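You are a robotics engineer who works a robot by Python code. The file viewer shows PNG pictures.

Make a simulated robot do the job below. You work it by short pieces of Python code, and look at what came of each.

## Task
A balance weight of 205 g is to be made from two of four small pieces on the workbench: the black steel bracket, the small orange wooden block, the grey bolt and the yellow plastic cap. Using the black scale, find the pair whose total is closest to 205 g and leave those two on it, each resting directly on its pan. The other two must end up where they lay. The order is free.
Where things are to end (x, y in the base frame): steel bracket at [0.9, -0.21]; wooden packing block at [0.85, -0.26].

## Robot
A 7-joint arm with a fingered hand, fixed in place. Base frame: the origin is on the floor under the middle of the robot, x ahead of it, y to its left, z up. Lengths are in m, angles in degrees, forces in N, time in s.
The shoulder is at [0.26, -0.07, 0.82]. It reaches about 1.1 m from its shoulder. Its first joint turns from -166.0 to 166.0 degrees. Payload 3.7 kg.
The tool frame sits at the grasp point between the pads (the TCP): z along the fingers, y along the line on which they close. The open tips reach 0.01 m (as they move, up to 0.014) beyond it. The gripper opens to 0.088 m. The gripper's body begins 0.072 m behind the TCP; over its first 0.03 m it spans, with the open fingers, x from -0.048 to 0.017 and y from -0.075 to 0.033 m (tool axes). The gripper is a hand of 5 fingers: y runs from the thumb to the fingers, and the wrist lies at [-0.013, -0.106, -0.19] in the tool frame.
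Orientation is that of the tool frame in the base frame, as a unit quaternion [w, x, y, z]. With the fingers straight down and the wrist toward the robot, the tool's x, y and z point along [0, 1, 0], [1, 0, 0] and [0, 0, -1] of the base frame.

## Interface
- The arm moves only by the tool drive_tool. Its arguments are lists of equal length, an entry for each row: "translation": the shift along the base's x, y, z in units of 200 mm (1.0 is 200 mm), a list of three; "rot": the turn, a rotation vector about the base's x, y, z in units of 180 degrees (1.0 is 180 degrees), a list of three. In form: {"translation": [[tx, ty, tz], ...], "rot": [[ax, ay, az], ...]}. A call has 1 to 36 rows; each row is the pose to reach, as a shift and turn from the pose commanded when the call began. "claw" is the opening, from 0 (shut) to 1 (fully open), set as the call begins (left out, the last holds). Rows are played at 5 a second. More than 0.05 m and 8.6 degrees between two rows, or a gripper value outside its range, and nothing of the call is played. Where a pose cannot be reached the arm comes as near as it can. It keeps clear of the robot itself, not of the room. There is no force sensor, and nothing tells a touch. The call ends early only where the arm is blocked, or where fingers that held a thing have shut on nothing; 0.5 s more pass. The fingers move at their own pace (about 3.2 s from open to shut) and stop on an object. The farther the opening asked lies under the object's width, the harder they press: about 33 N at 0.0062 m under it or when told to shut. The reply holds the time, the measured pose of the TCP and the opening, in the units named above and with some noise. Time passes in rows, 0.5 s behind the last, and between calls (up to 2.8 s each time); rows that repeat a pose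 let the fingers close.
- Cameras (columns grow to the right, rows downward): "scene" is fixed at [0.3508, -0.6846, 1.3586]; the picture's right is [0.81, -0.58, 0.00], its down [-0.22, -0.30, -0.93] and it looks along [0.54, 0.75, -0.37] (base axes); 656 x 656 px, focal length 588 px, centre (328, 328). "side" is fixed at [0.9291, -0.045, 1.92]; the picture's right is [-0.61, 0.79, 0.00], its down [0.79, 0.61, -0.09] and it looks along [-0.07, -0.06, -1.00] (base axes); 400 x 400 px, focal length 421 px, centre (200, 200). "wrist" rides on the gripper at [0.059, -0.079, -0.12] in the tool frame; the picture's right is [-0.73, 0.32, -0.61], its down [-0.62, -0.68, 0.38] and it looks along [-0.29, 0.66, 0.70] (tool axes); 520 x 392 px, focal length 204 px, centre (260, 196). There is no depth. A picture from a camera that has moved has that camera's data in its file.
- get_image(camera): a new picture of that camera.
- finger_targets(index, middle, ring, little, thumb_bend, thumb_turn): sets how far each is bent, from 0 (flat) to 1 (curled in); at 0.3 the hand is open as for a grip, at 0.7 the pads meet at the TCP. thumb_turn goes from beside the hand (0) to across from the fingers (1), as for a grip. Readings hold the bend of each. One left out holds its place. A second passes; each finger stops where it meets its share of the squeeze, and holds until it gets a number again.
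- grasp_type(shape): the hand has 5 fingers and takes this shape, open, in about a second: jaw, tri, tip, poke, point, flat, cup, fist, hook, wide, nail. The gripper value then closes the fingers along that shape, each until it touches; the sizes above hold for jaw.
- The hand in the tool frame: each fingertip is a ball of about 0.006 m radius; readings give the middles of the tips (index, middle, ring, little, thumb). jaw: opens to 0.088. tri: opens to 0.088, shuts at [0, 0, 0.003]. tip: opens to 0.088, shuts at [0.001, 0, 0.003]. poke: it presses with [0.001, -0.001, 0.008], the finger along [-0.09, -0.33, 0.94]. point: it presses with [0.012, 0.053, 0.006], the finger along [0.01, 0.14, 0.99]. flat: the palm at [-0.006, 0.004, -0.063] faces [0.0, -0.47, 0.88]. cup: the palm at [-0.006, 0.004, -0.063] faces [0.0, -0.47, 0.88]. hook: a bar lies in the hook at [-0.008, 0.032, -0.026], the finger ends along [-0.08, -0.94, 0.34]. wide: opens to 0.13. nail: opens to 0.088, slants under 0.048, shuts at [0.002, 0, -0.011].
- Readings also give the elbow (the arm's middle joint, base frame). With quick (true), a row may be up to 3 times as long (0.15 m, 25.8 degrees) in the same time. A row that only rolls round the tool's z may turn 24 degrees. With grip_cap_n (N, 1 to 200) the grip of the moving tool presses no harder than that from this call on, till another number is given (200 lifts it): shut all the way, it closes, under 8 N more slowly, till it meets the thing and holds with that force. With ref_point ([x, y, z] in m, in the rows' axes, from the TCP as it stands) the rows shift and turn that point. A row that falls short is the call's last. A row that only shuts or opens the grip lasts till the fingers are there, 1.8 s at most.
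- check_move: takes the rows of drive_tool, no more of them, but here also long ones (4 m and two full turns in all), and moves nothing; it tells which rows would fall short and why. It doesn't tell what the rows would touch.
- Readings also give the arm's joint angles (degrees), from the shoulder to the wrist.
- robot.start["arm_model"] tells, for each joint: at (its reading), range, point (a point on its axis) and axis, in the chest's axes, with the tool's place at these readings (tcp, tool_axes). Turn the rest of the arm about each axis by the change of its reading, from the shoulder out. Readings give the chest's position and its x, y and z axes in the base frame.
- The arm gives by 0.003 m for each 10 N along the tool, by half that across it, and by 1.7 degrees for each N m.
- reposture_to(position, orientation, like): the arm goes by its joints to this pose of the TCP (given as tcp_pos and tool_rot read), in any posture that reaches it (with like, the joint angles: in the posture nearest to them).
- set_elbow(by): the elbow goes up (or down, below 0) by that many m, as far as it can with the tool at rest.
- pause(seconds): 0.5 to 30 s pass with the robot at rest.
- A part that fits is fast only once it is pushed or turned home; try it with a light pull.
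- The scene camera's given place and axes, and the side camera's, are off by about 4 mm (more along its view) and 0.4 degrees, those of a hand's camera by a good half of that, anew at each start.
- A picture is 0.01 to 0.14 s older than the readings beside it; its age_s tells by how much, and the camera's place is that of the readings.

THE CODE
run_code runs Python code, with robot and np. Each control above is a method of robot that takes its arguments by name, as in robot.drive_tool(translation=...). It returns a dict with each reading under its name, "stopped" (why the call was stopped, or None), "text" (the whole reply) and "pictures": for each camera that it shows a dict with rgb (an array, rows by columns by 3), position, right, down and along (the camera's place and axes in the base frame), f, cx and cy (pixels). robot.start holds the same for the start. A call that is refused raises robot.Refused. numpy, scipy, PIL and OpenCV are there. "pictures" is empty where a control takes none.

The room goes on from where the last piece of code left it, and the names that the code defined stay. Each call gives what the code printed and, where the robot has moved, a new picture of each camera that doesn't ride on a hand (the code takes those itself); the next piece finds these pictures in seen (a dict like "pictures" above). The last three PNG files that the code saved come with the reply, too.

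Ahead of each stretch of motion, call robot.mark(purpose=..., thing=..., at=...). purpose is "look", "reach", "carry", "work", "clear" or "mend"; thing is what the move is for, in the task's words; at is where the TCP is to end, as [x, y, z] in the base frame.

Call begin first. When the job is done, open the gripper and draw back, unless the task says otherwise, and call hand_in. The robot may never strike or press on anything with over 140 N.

Request:
begin()

```text
The code runs in /workdir/runs/start0.
time_s: 0.0
tcp_pos: [0.4667, -0.05, 1.1247]
tool_rot: [0.0, 0.707, 0.707, 0.001]
finger_gap: 0.0877
shape: jaw
bend: [0.3, 0.3, 0.3, 0.3, 0.3, 0.97]
fingertips: [[0.0052, 0.0498, 0.0017], [-0.0101, 0.0503, 0.0028], [-0.0227, 0.0499, 0.0004], [-0.0356, 0.0477, -0.0163], [0.0, -0.0501, 0.0004]]
joint angles: [1.3, -44.2, 1.4, 121.5, 1.1, 65.7, -0.1]
elbow: [-0.0364, -0.0598, 1.1827]
chest position: [0.2608, 0.0002, 0.819]
chest axes: [[1.0, -0.0002, -0.0005], [0.0002, 1.0, 0.0003], [0.0005, -0.0003, 1.0]]
at 0 s; pictures: scene, side
```

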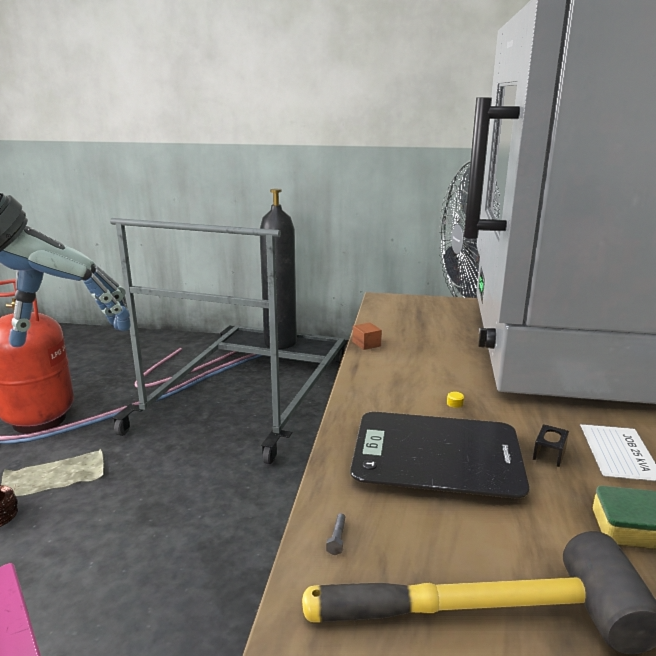

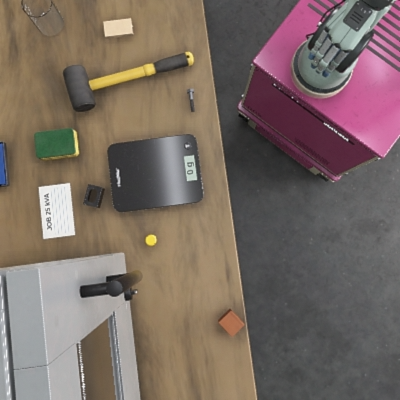

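```python
from PIL import Image
import json
print(robot.start.keys())
print(robot.start['arm_model'])
P=robot.start['pictures']
for k,v in P.items():
    print(k,{a:b for a,b in v.items() if a!='rgb'})
def up(rgb,box,s,name):
    im=Image.fromarray(np.asarray(rgb).astype(np.uint8)).crop(box)
    im.resize((int(im.width*s),int(im.height*s)),Image.LANCZOS).save(name)
up(P['scene']['rgb'],(300,290,656,656),3,'a.png')
up(P['side']['rgb'],(0,0,400,400),3,'b.png')
w=robot.get_image(camera='wrist')
print(w.keys())
W=w['pictures']['wrist']
up(W['rgb'],(0,0,520,392),2,'c.png')
```

```text
dict_keys(['stopped', 'text', 'time_s', 'tcp_pos', 'tool_rot', 'finger_gap', 'shape', 'bend', 'fingertips', 'joint angles', 'elbow', 'chest position', 'chest axes', 'pictures', 'arm_model'])
{'at': [1.31, -44.19, 1.42, 121.48, 1.06, 65.69, -0.07], 'range': [[-164.0, 164.0], [-84.0, 118.0], [-147.0, 147.0], [2.0, 147.0], [-164.0, 164.0], [-115.0, 115.0], [-172.0, 172.0]], 'point': [[-0.0003, -0.0698, -0.1595], [-0.0004, -0.0698, 0.0005], [-0.098, -0.0675, 0.1008], [-0.2956, -0.0619, 0.3639], [-0.1757, -0.0613, 0.4339], [0.0987, -0.0616, 0.4959], [0.1408, -0.0616, 0.44]], 'axis': [[0.0005, -0.0003, -1.0], [0.0228, 0.9997, -0.0003], [-0.6972, 0.0161, 0.7167], [0.0051, 0.9998, -0.0175], [0.9754, -0.0011, 0.2203], [0.001, 1.0, 0.0005], [0.6024, -0.0002, -0.7982]], 'slides': [False, False, False, False, False, False, False], 'tcp': [0.2047, -0.049, 0.3062], 'tool_axes': [[0.0, 1.0, -0.0002], [1.0, 0.0, 0.0007], [0.0007, -0.0002, -1.0]]}
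scene {'position': array([ 0.3508, -0.6846,  1.3586]), 'right': array([ 0.8123, -0.5832,  0.    ]), 'down': array([-0.2175, -0.3028, -0.9279]), 'along': array([ 0.5412,  0.7537, -0.3728]), 'f': 587.9, 'cx': 328.0, 'cy': 328.0, 'age_s': 0.038}
wrist {'position': array([0.3864, 0.0096, 1.2461]), 'right': array([ 0.3239, -0.7262,  0.6064]), 'down': array([-0.6814, -0.6237, -0.383 ]), 'along': array([ 0.6563, -0.2891, -0.6969]), 'f': 204.4, 'cx': 260.0, 'cy': 196.0, 'age_s': 0.045}
side {'position': array([ 0.9291, -0.045 ,  1.92  ]), 'right': array([-0.61  ,  0.7924,  0.    ]), 'down': array([ 0.7889,  0.6073, -0.0944]), 'along': array([-0.0748, -0.0576, -0.9955]), 'f': 420.6, 'cx': 200.0, 'cy': 200.0, 'age_s': 0.03}
dict_keys(['stopped', 'text', 'taken', 'pictures'])
at 0 s; pictures: a.png, b.png, c.png
```

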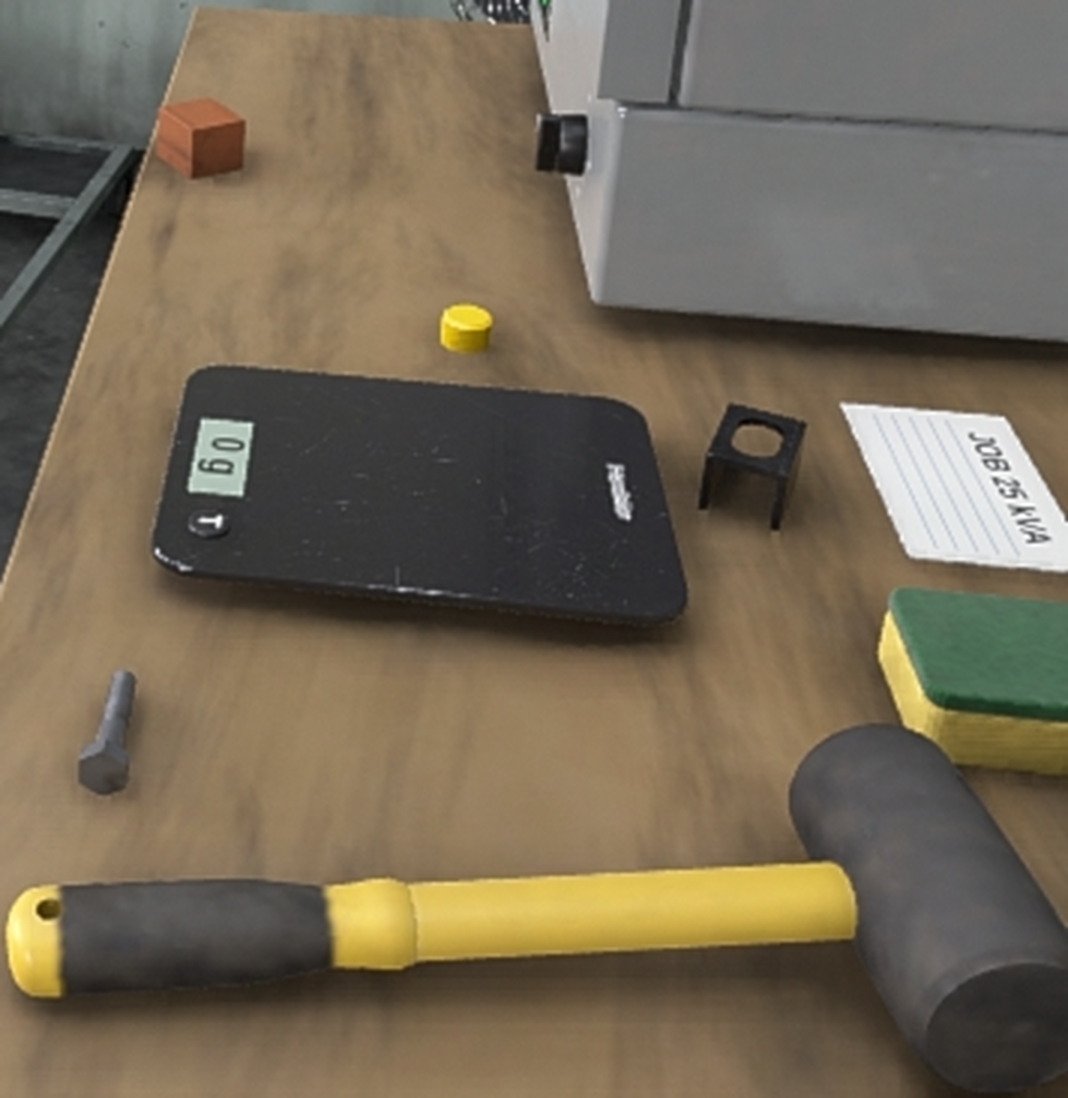

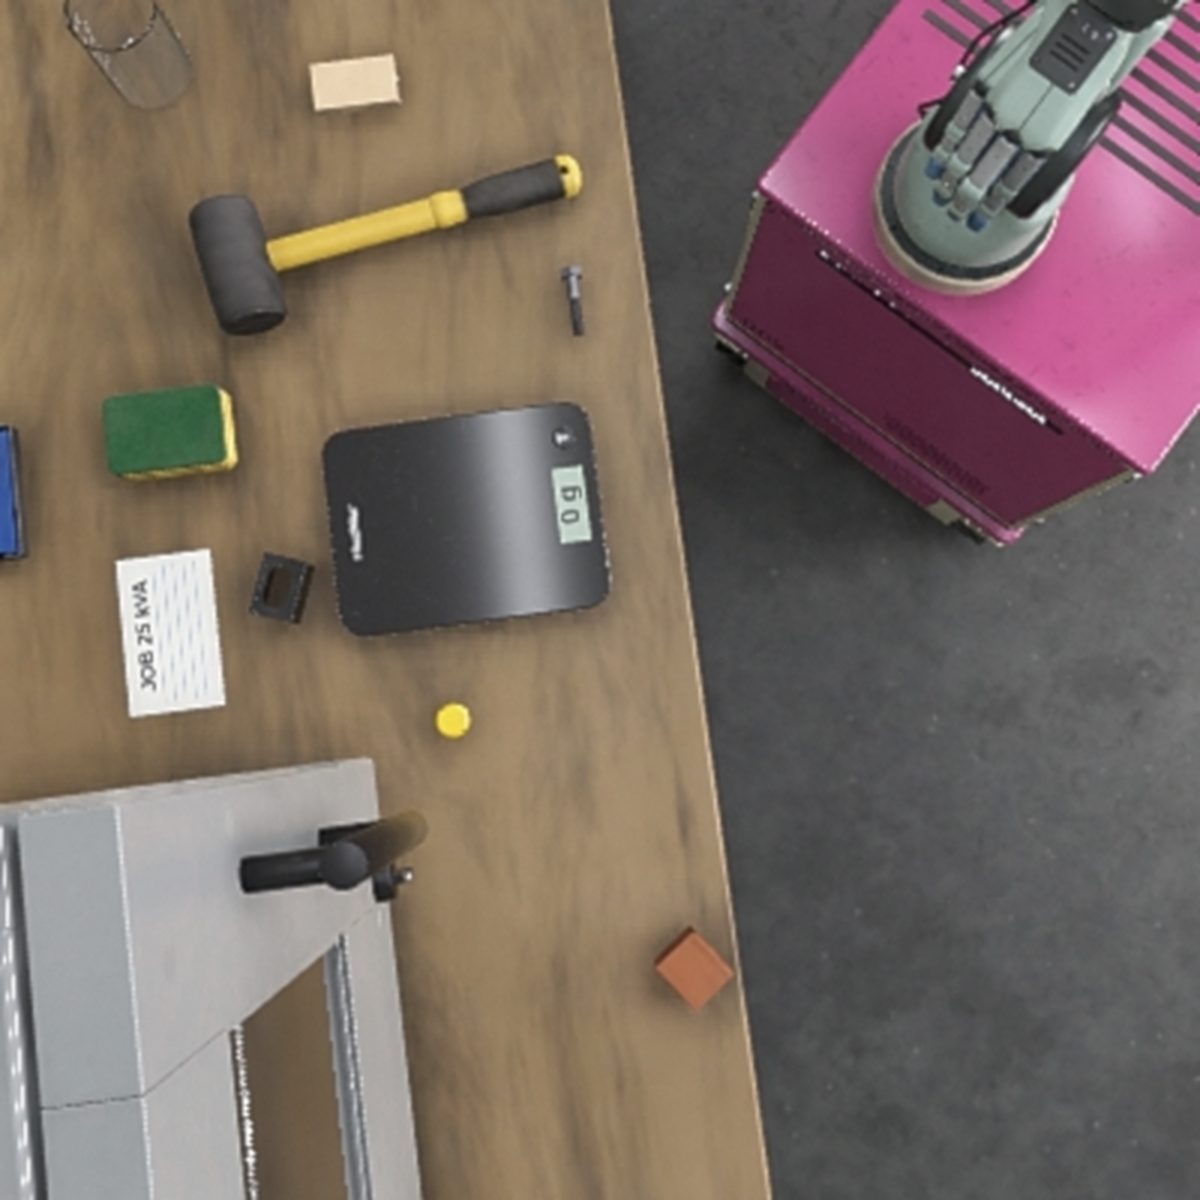

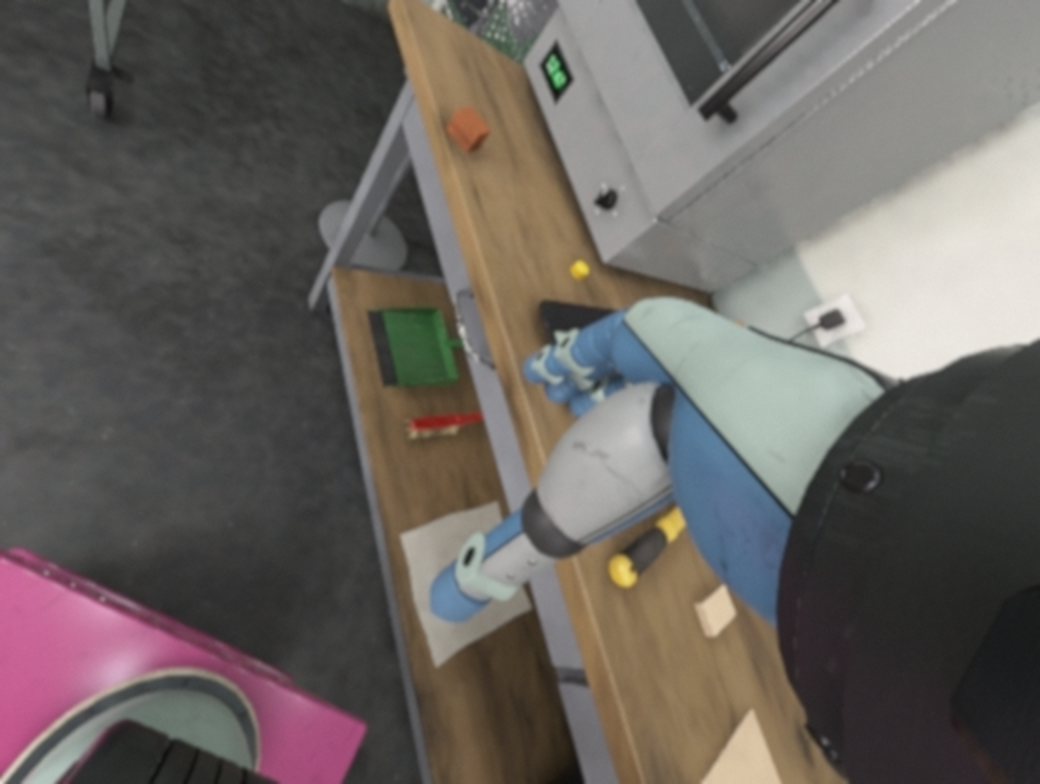

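```python
def ray(c,u,v):
    d=np.array(c['along'])+np.array(c['right'])*(u-c['cx'])/c['f']+np.array(c['down'])*(v-c['cy'])/c['f']
    return np.array(c['position']),d/np.linalg.norm(d)
def tri(*obs):
    A=np.zeros((3,3));b=np.zeros(3)
    for c,u,v in obs:
        o,d=ray(c,u,v);M=np.eye(3)-np.outer(d,d);A+=M;b+=M@o
    p=np.linalg.solve(A,b)
    return p,[np.linalg.norm(np.cross(p-ray(c,u,v)[0],ray(c,u,v)[1])) for c,u,v in obs]
def onz(c,u,v,z):
    o,d=ray(c,u,v);return o+d*(z-o[2])/d[2]
def proj(c,p):
    q=np.array(p)-c['position'];z=q@c['along']
    return np.array([c['cx']+c['f']*(q@c['right'])/z,c['cy']+c['f']*(q@c['down'])/z])
np.set_printoptions(precision=4,suppress=True)
def avg(cam,n=8):
    ps=[robot.get_image(camera=cam)['pictures'][cam] for i in range(n)]
    c=dict(ps[-1]);c['rgb']=np.mean([p['rgb'].astype(float) for p in ps],0);return c
S0=avg('scene');T0=avg('side');W0=avg('wrist',3)
def s3(x,y):return (S0,300+x/3,290+y/3)
def t3(x,y):return (T0,x/3,y/3)
for n,a,b in [('cap',(466,316),(453,720)),('block',(202,113),(696,972)),('bracket',(757,438),(281,588)),('bolt head',(104,765),(572,273)),('bolt tip',(123,680),(578,332)),('paper1',(840,403),(226,705)),('paper2',(909,556),(209,549)),('paper3',(1003,415),(131,717)),('T',(209,522),(564,437)),('disp',(220,458),(572,504))]:
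    print(n,*tri(s3(*a),t3(*b)))
def mont(items,name,s=8,half=30):
    ims=[]
    for c,(u,v) in items:
        u=int(u);v=int(v)
        im=Image.fromarray(np.clip(c['rgb'],0,255).astype(np.uint8)).crop((u-half,v-half,u+half,v+half)).resize((2*half*s,2*half*s),Image.BICUBIC)
        ims.append(im)
    n=2;m=(len(ims)+1)//2
    M=Image.new('RGB',(n*2*half*s,m*2*half*s))
    for i,im in enumerate(ims):M.paste(im,((i%n)*2*half*s,(i//n)*2*half*s))
    M.save(name)
mont([(S0,(456,400)),(S0,(367,336)),(S0,(551,445)),(S0,(336,534))],'a.png')
mont([(T0,(151,240)),(T0,(231,323)),(T0,(94,196)),(T0,(191,100))],'b.png',12,20)
```

```text
cap [ 0.9981 -0.1349  0.9127] [np.float64(0.0034988421110586604), np.float64(0.003498842111058758)]
block [1.0347 0.1321 0.9323] [np.float64(0.0025636784590869397), np.float64(0.0025636784590868465)]
bracket [ 0.9996 -0.3068  0.9256] [np.float64(0.0022646926775265024), np.float64(0.002264692677526624)]
bolt head [ 0.6496 -0.2857  0.9072] [np.float64(0.0029631110704075227), np.float64(0.0029631110704077053)]
bolt tip [ 0.6849 -0.2513  0.9045] [np.float64(0.0037389317111744804), np.float64(0.003738931711174635)]
paper1 [ 1.1018 -0.2886  0.899 ] [np.float64(0.003170657772928609), np.float64(0.003170657772928669)]
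paper2 [ 1.0118 -0.3793  0.8993] [np.float64(0.0034625801210269864), np.float64(0.003462580121027063)]
paper3 [ 1.1557 -0.3425  0.8998] [np.float64(0.003439458559241876), np.float64(0.0034394585592417313)]
T [ 0.7645 -0.2047  0.9179] [np.float64(0.0029951897727136267), np.float64(0.0029951897727136007)]
disp [ 0.8032 -0.1662  0.9148] [np.float64(0.003374887940859124), np.float64(0.0033748879408592803)]
at 0 s; pictures: a.png, b.png
```

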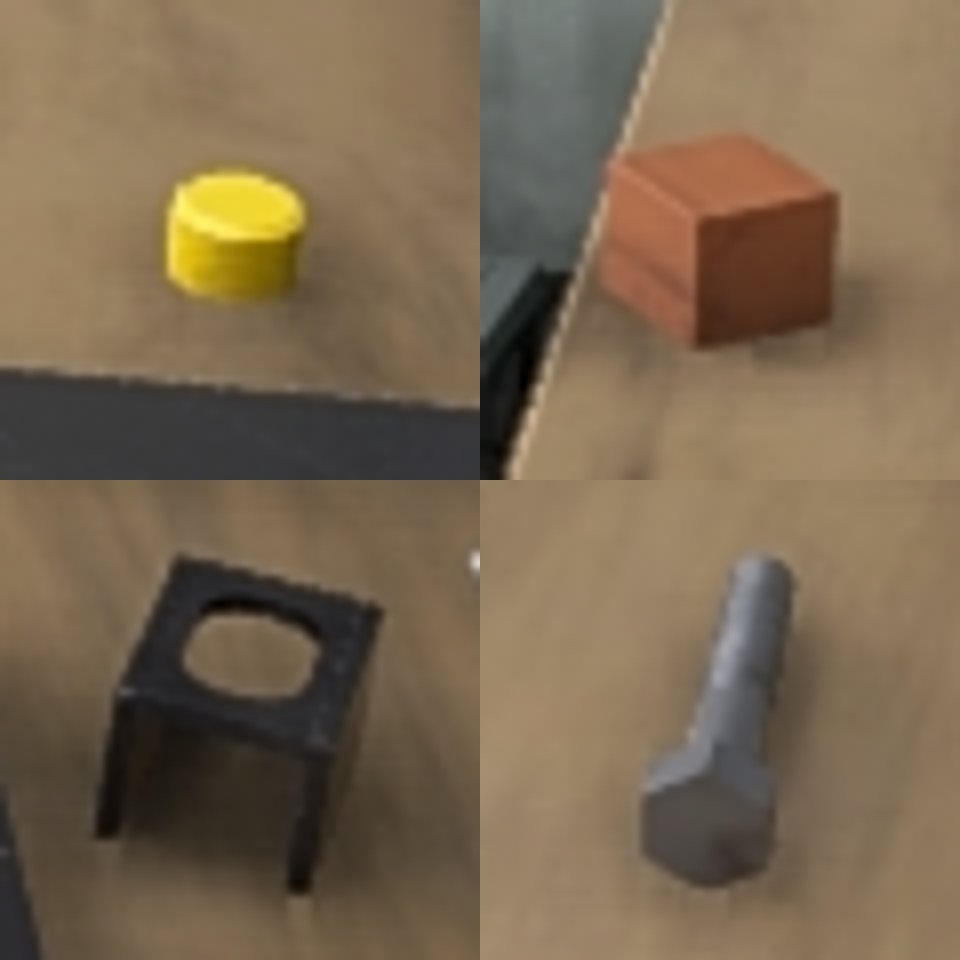

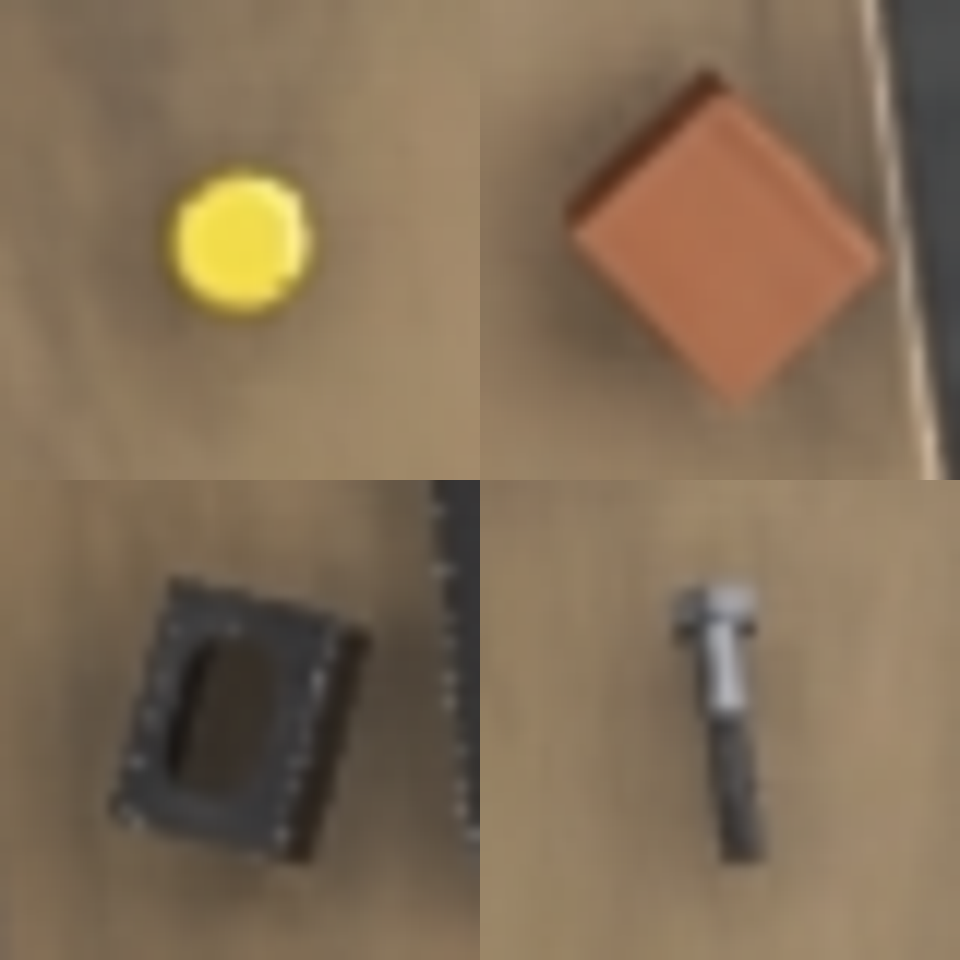

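```python
def sm(i,x,y):
    c=[(456,400),(367,336),(551,445),(336,534)][i]
    return (S0,c[0]-30+(x-480*(i%2))/8,c[1]-30+(y-480*(i//2))/8)
def tm(i,x,y):
    c=[(151,240),(231,323),(94,196),(191,100)][i]
    return (T0,c[0]-20+(x-480*(i%2))/12,c[1]-20+(y-480*(i//2))/12)
pairs={'cap':(sm(0,239,205),tm(0,241,241)),
'blkA':(sm(1,696,217),tm(1,722,90)),'blkB':(sm(1,838,194),tm(1,572,234)),'blkC':(sm(1,745,132),tm(1,736,410)),'blkD':(sm(1,607,155),tm(1,886,262)),
'brA':(sm(2,116,690),tm(2,343,622)),'brB':(sm(2,333,745),tm(2,172,576)),'brC':(sm(2,385,606),tm(2,106,818)),'brD':(sm(2,178,555),tm(2,279,864)),
'brAfoot':(sm(2,94,836),tm(2,373,634)),
'bolthead':(sm(3,707,830),tm(3,714,586)),'bolttip':(sm(3,765,577),tm(3,743,861))}
G={}
for k,v in pairs.items():
    G[k],e=tri(*v);print(k,G[k],np.round(e[0],4))
def hd(a,b):
    d=G[b]-G[a];return round(np.linalg.norm(d[:2]),4),round(np.degrees(np.arctan2(d[1],d[0])),1)
for a,b in [('blkA','blkB'),('blkD','blkC'),('blkA','blkD'),('blkB','blkC'),('brA','brB'),('brD','brC'),('brA','brD'),('brB','brC'),('bolthead','bolttip')]:print(a,b,hd(a,b))
print('scale',[onz(*t3(*p),0.915) for p in [(320,432),(585,399),(614,602),(342,639)]])
print('oven corner',onz(S0,498,391,0.91),'handle top',tri((S0,483,98),t3(343,865)),'handle bottom',tri((S0,470,238),t3(410,828)))
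pos=np.array([robot.get_image(camera='wrist')['pictures']['wrist']['position'] for i in range(6)]);print(pos)
up(S0['rgb'],(0,180,160,360),6,'a.png')
up(W0['rgb'],(190,120,390,330),5,'b.png')
```

```text
cap [ 0.9986 -0.135   0.912 ] 0.003
blkA [1.0111 0.1124 0.933 ] 0.0031
blkB [1.0503 0.1063 0.9317] 0.0032
blkC [1.0575 0.1507 0.932 ] 0.0029
blkD [1.018  0.1564 0.9331] 0.0026
brA [ 0.971  -0.3018  0.9254] 0.003
brB [ 0.9844 -0.3338  0.9267] 0.0032
brC [ 1.0296 -0.3137  0.9266] 0.0034
brD [ 1.0162 -0.2815  0.9256] 0.003
brAfoot [ 0.9702 -0.3025  0.8972] 0.0032
bolthead [ 0.6461 -0.2894  0.9082] 0.0026
bolttip [ 0.6867 -0.2496  0.9033] 0.0034
blkA blkB (np.float64(0.0396), np.float64(-8.9))
blkD blkC (np.float64(0.0398), np.float64(-8.2))
blkA blkD (np.float64(0.0445), np.float64(81.1))
blkB blkC (np.float64(0.045), np.float64(80.8))
brA brB (np.float64(0.0347), np.float64(-67.3))
brD brC (np.float64(0.0348), np.float64(-67.3))
brA brD (np.float64(0.0495), np.float64(24.1))
brB brC (np.float64(0.0496), np.float64(24.0))
bolthead bolttip (np.float64(0.0569), np.float64(44.4))
scale [array([ 0.8836, -0.3664,  0.915 ]), array([ 0.731 , -0.2129,  0.915 ]), array([ 0.848 , -0.0933,  0.915 ]), array([ 1.0039, -0.2472,  0.915 ])]
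oven corner [ 1.0659 -0.1596  0.91  ] handle top (array([ 1.0473, -0.0936,  1.3512]), [np.float64(0.00340600825514084), np.float64(0.0034060082551407938)]) handle bottom (array([ 1.0477, -0.0933,  1.1512]), [np.float64(0.0036804308643953866), np.float64(0.003680430864395426)])
[[0.3864 0.0096 1.2461]
 [0.3864 0.0096 1.2461]
 [0.3864 0.0096 1.2461]
 [0.3864 0.0096 1.2461]
 [0.3864 0.0096 1.2461]
 [0.3864 0.0096 1.2461]]
at 0 s; pictures: a.png, b.png
```

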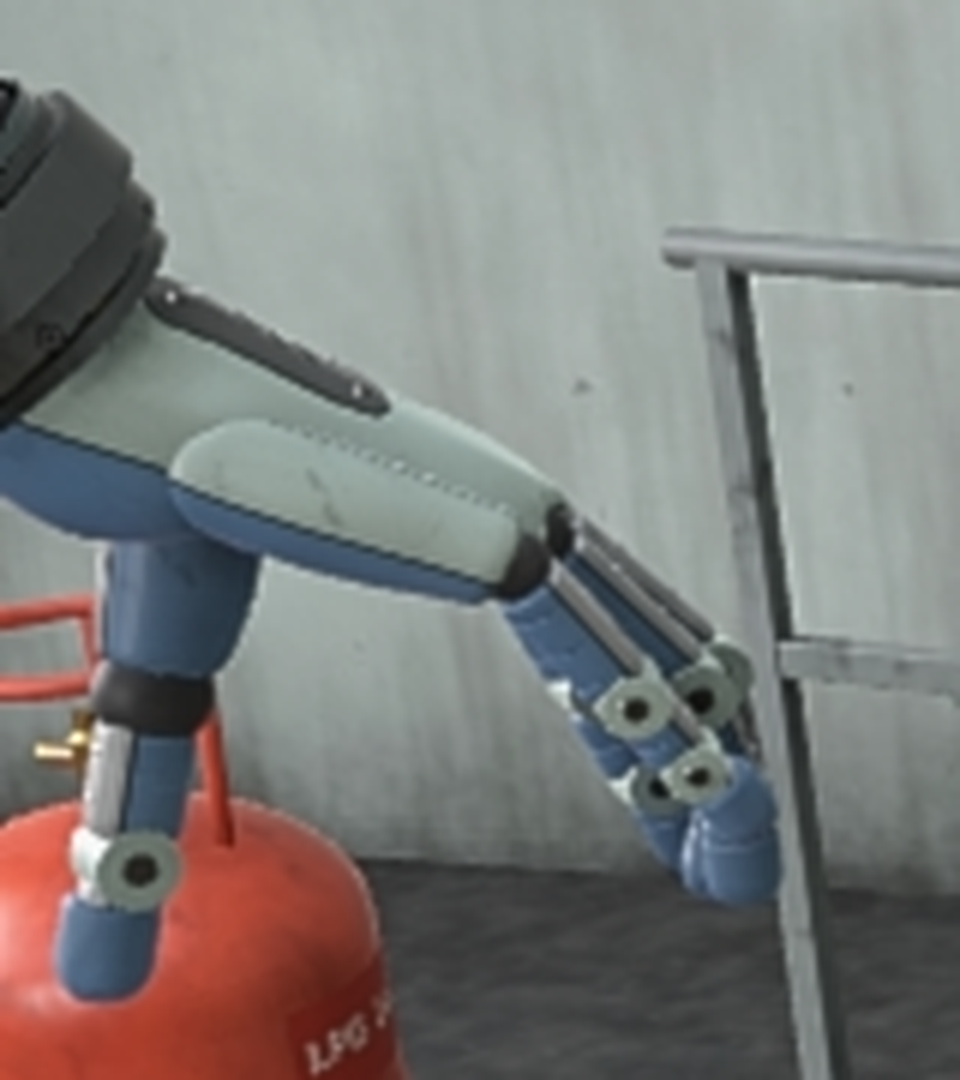

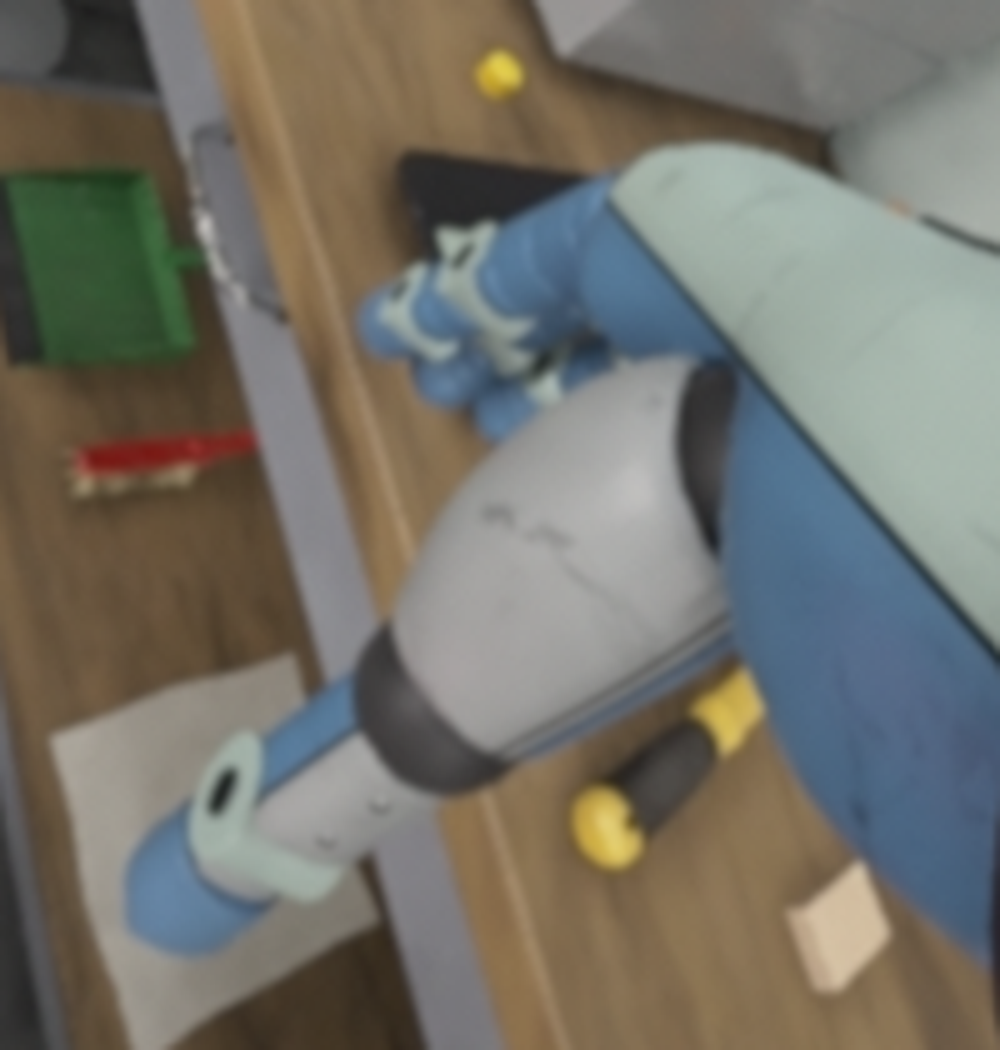

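```python
from scipy.spatial.transform import Rotation as Rot
from scipy.interpolate import CubicSpline
from scipy.ndimage import gaussian_filter1d
cmd=np.array([0.4667,-0.05,1.1247,0.0])  # x,y,z,yaw
LOG=[]
def plan(wps,v=0.2,w=36,acc=0.45,blend=0.012,vend=None):
    pts=np.array([cmd]+[np.array(p,float) for p in wps])
    seg=[max(np.linalg.norm(b[:3]-a[:3]),abs(b[3]-a[3])/w*v,1e-6) for a,b in zip(pts[:-1],pts[1:])]
    s=np.r_[0,np.cumsum(seg)];L=s[-1];N=1000
    ss=np.linspace(0,L,N);D=np.stack([np.interp(ss,s,pts[:,k]) for k in range(4)],1)
    if len(wps)>1:
        E=np.r_[2*D[0]-D[:0:-1],D,2*D[-1]-D[-2::-1]]
        D=gaussian_filter1d(E,blend/L*N,axis=0)[N-1:2*N-1]
    m=(ss[1:]+ss[:-1])/2
    vel=np.minimum(v,np.minimum(np.sqrt(2*acc*m),np.sqrt(2*(vend or acc)*(L-m))))
    t=np.r_[0,np.cumsum(np.diff(ss)/vel)]
    n=max(1,int(np.ceil(t[-1]/0.2)))
    tt=np.linspace(0,t[-1],n+1)[1:]
    R=np.stack([np.interp(tt,t,D[:,k]) for k in range(4)],1);R[-1]=pts[-1]
    return R
def args(R):
    d=R-cmd
    return dict(translation=(d[:,:3]/0.2).tolist(),rot=[[0,0,float(a/180)] for a in d[:,3]])
def Rof(r):
    q=r['tool_rot'];return Rot.from_quat([q[1],q[2],q[3],q[0]]).as_matrix()
def tipsW(r):return np.array(r['tcp_pos'])+np.array(r['fingertips'])@Rof(r).T
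def rep(r):
    R=Rof(r)
    print('t',r['time_s'],'stop',r['stopped'],'tcp',r['tcp_pos'],'err',np.array(r['tcp_pos'])-cmd[:3],'yaw',round(np.degrees(np.arctan2(R[1,1],R[0,1])),1),'z',R[:,2],'gap',r['finger_gap'])
    print('  tips',r['fingertips'],'bend',r['bend'])
def play(R,**k):
    global cmd,last
    R=np.array(R,float)
    r=robot.drive_tool(**args(R),**k);cmd=R[-1].copy();last=r;LOG.append((cmd.copy(),r));rep(r)
    if r['stopped']:print(r['text'])
    return r
def go(wps,claw=None,cap=None,**k):
    e={}
    if claw is not None:e['claw']=claw
    if cap is not None:e['grip_cap_n']=cap
    return play(plan(wps,**k),**e)
wp=[[0.655,-0.264,1.0,-45.6],[0.664,-0.272,0.95,-45.6]]
R=plan(wp,blend=0.02);print(len(R));print(robot.check_move(**args(R))['text'])
tour=np.array([[0.664,-0.272,0.91,-45.6],[0.86,-0.25,0.93,-45.6],[0.998,-0.135,0.91,-30],[1.0,-0.307,0.915,-66],[0.9,-0.21,0.93,-50],[1.034,0.131,0.915,-9],[0.85,-0.26,0.93,-45]])
print(robot.check_move(**args(tour))['text'])
robot.mark(purpose='reach',thing='grey bolt',at=[0.664,-0.272,0.911])
r=robot.grasp_type(shape='tri');rep(r)
r=play(R,claw=0.33)
print(r['text'])
S1=avg('scene');W1=avg('wrist',4);T1=avg('side',4);r1=r
up(W1['rgb'],(0,0,520,392),2,'a.png')
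up(S1['rgb'],(260,400,420,570),6,'b.png')
```

```text
12
every row is in reach
fingertips at the last pose, as now bent (base frame): [[0.7, -0.303, 0.949], [0.691, -0.313, 0.948], [0.681, -0.323, 0.951], [0.67, -0.331, 0.967], [0.628, -0.236, 0.95]]
every row is in reach
fingertips at the last pose, as now bent (base frame): [[0.887, -0.29, 0.929], [0.878, -0.301, 0.928], [0.868, -0.311, 0.931], [0.857, -0.319, 0.947], [0.813, -0.224, 0.93]]
t 0.9 stop None tcp [0.4669, -0.0498, 1.1245] err [ 0.0002  0.0002 -0.0002] yaw -0.0 z [ 0.0014  0.0014 -1.    ] gap 0.0864
  tips [[0.0074, 0.049, 0.0024], [-0.0074, 0.0497, 0.0033], [-0.0209, -0.0066, -0.0414], [-0.0312, -0.0066, -0.0467], [0.0, -0.0501, 0.0004]] bend [0.31, 0.3, 0.92, 0.92, 0.3, 0.97]
t 4.4 stop None tcp [0.661, -0.2706, 0.9525] err [-0.003   0.0014  0.0025] yaw -45.4 z [-0.0015  0.0037 -1.    ] gap 0.0279
  tips [[0.0073, 0.0198, 0.0041], [-0.0065, 0.0208, 0.0033], [-0.022, -0.0064, -0.0476], [-0.0298, -0.0073, -0.0515], [-0.0002, -0.0217, 0.0022]] bend [0.56, 0.56, 0.95, 0.96, 0.57, 1.0]
time_s: 4.4
tcp_pos: [0.661, -0.2706, 0.9525]
tool_rot: [-0.002, 0.925, 0.379, 0.0]
finger_gap: 0.0279
shape: tri
bend: [0.56, 0.56, 0.95, 0.96, 0.57, 1.0]
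fingertips: [[0.0073, 0.0198, 0.0041], [-0.0065, 0.0208, 0.0033], [-0.022, -0.0064, -0.0476], [-0.0298, -0.0073, -0.0515], [-0.0002, -0.0217, 0.0022]]
joint angles: [32.2, -10.8, 8.0, 126.6, -22.0, 31.1, 37.2]
elbow: [0.2222, -0.0406, 1.285]
joints allow a turn about the tool's z of: [140.0, -180.0]
chest position: [0.2611, 0.0002, 0.8189]
chest axes: [[1.0, 0.0, -0.0008], [0.0, 1.0, 0.0004], [0.0008, -0.0004, 1.0]]
at 4 s; pictures: scene, side, a.png, b.png
```

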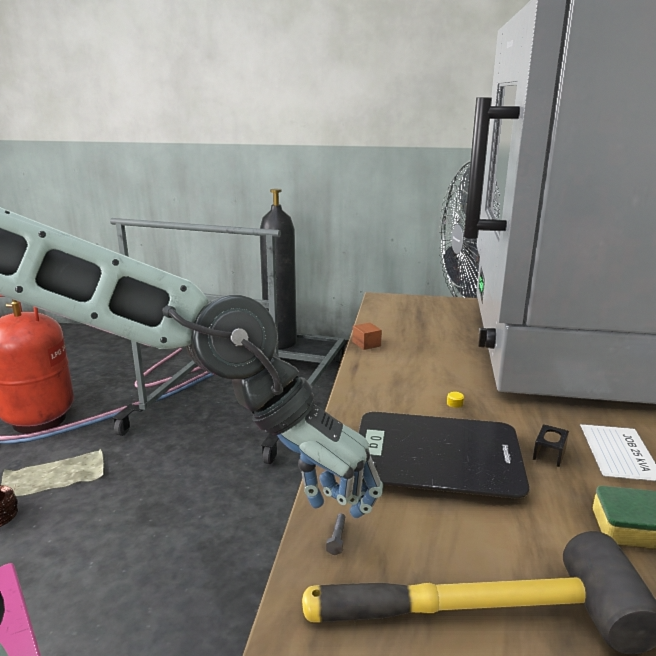

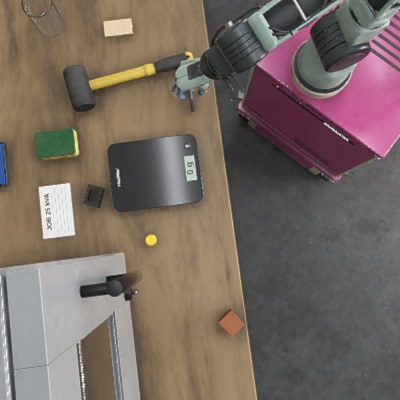

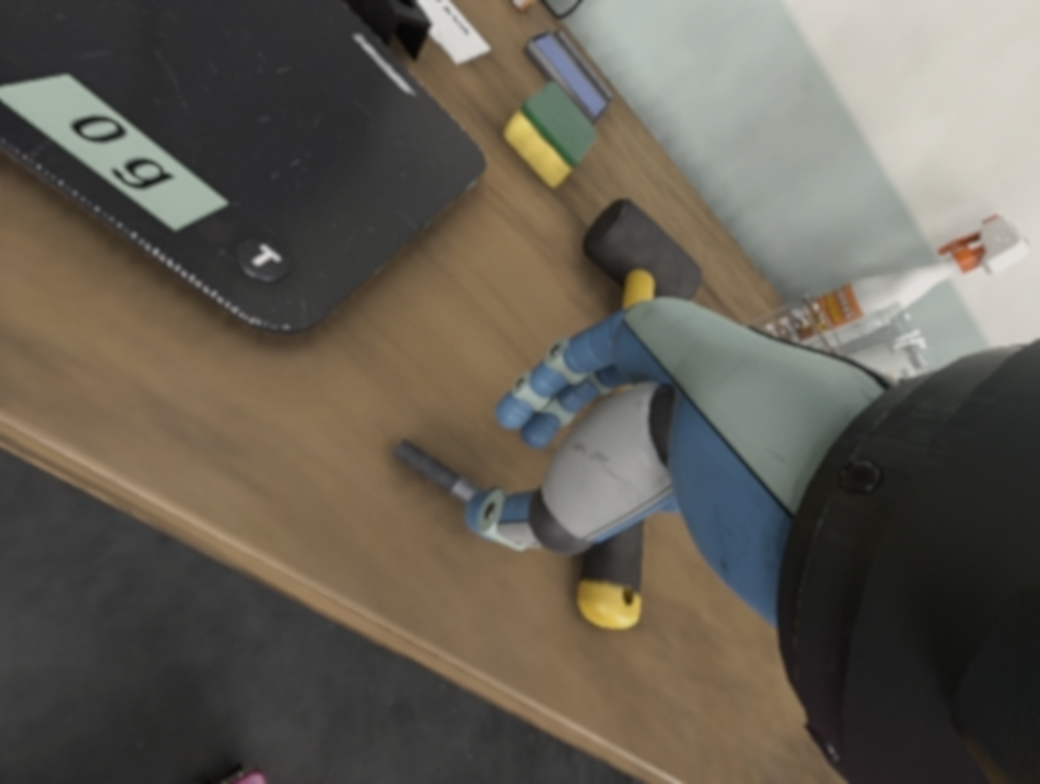

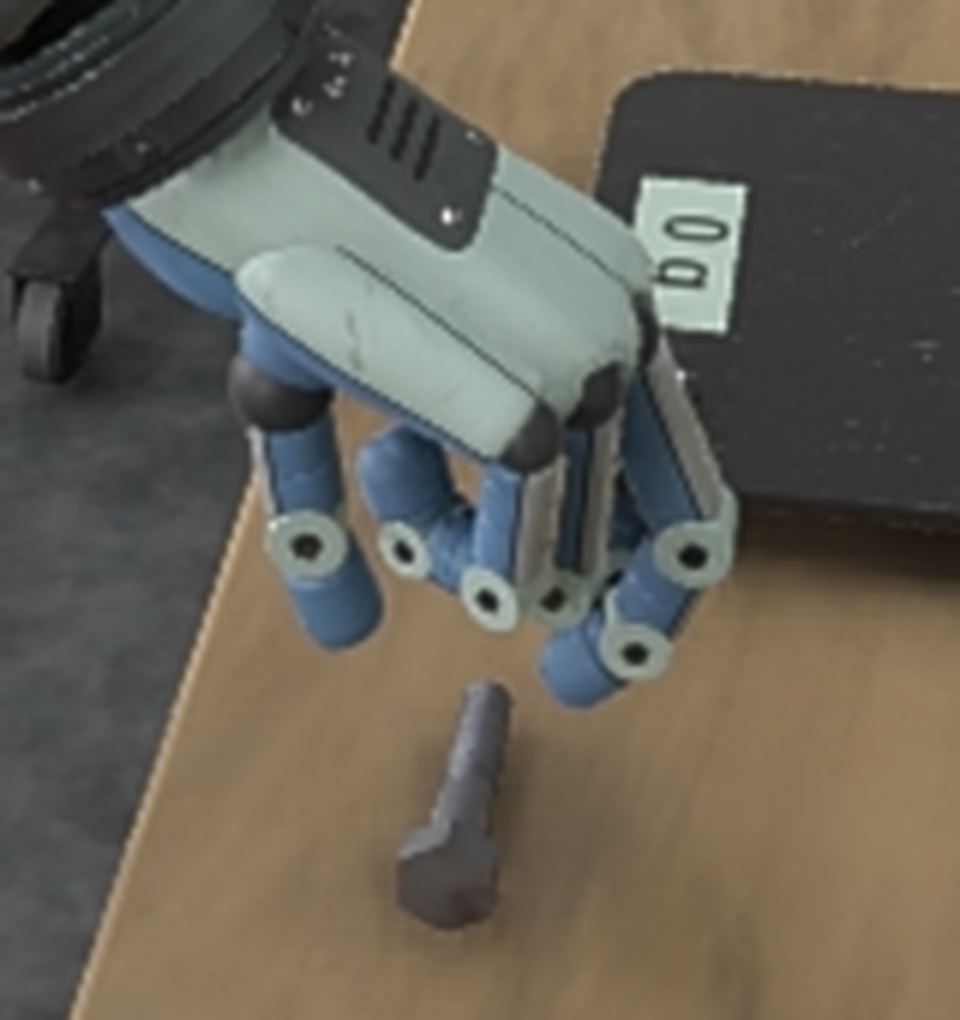

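```python
print(W1['position'],W1['along'])
S1=avg('scene');W1=avg('wrist',6);T1=avg('side',6)
print(W1['position'],W1['along'])
w=robot.get_image(camera='wrist');print(w['text'],w['taken'])
R0=Rof(robot.start);camT=R0.T@(W0['position']-robot.start['tcp_pos']);camR=R0.T@np.stack([W0['right'],W0['down'],W0['along']],1);print(camT,camR)
def tool_from_cam(c):
    R=np.stack([c['right'],c['down'],c['along']],1)@np.linalg.inv(camR)
    return c['position']-R@camT,R
print(tool_from_cam(W1))
up(W1['rgb'],(0,0,310,180),4,'a.png')
up(W1['rgb'],(180,160,340,320),6,'b.png')
up(S0['rgb'],(340,400,656,560),4,'c.png')
```

```text
[ 0.6481 -0.1736  1.0722] [ 0.2526 -0.6703 -0.6977]
[ 0.6481 -0.1736  1.0722] [ 0.2526 -0.6703 -0.6977]
taken 
[ 0.0598 -0.0801 -0.1214] [[-0.7253 -0.6242 -0.2901]
 [ 0.3248 -0.6819  0.6553]
 [-0.607   0.3812  0.6974]]
(array([ 0.6617, -0.2725,  0.9507]), array([[ 0.7141,  0.7001,  0.0013],
       [ 0.7001, -0.714 ,  0.001 ],
       [ 0.0016,  0.0002, -0.9999]]))
at 4 s; pictures: a.png, b.png, c.png
```

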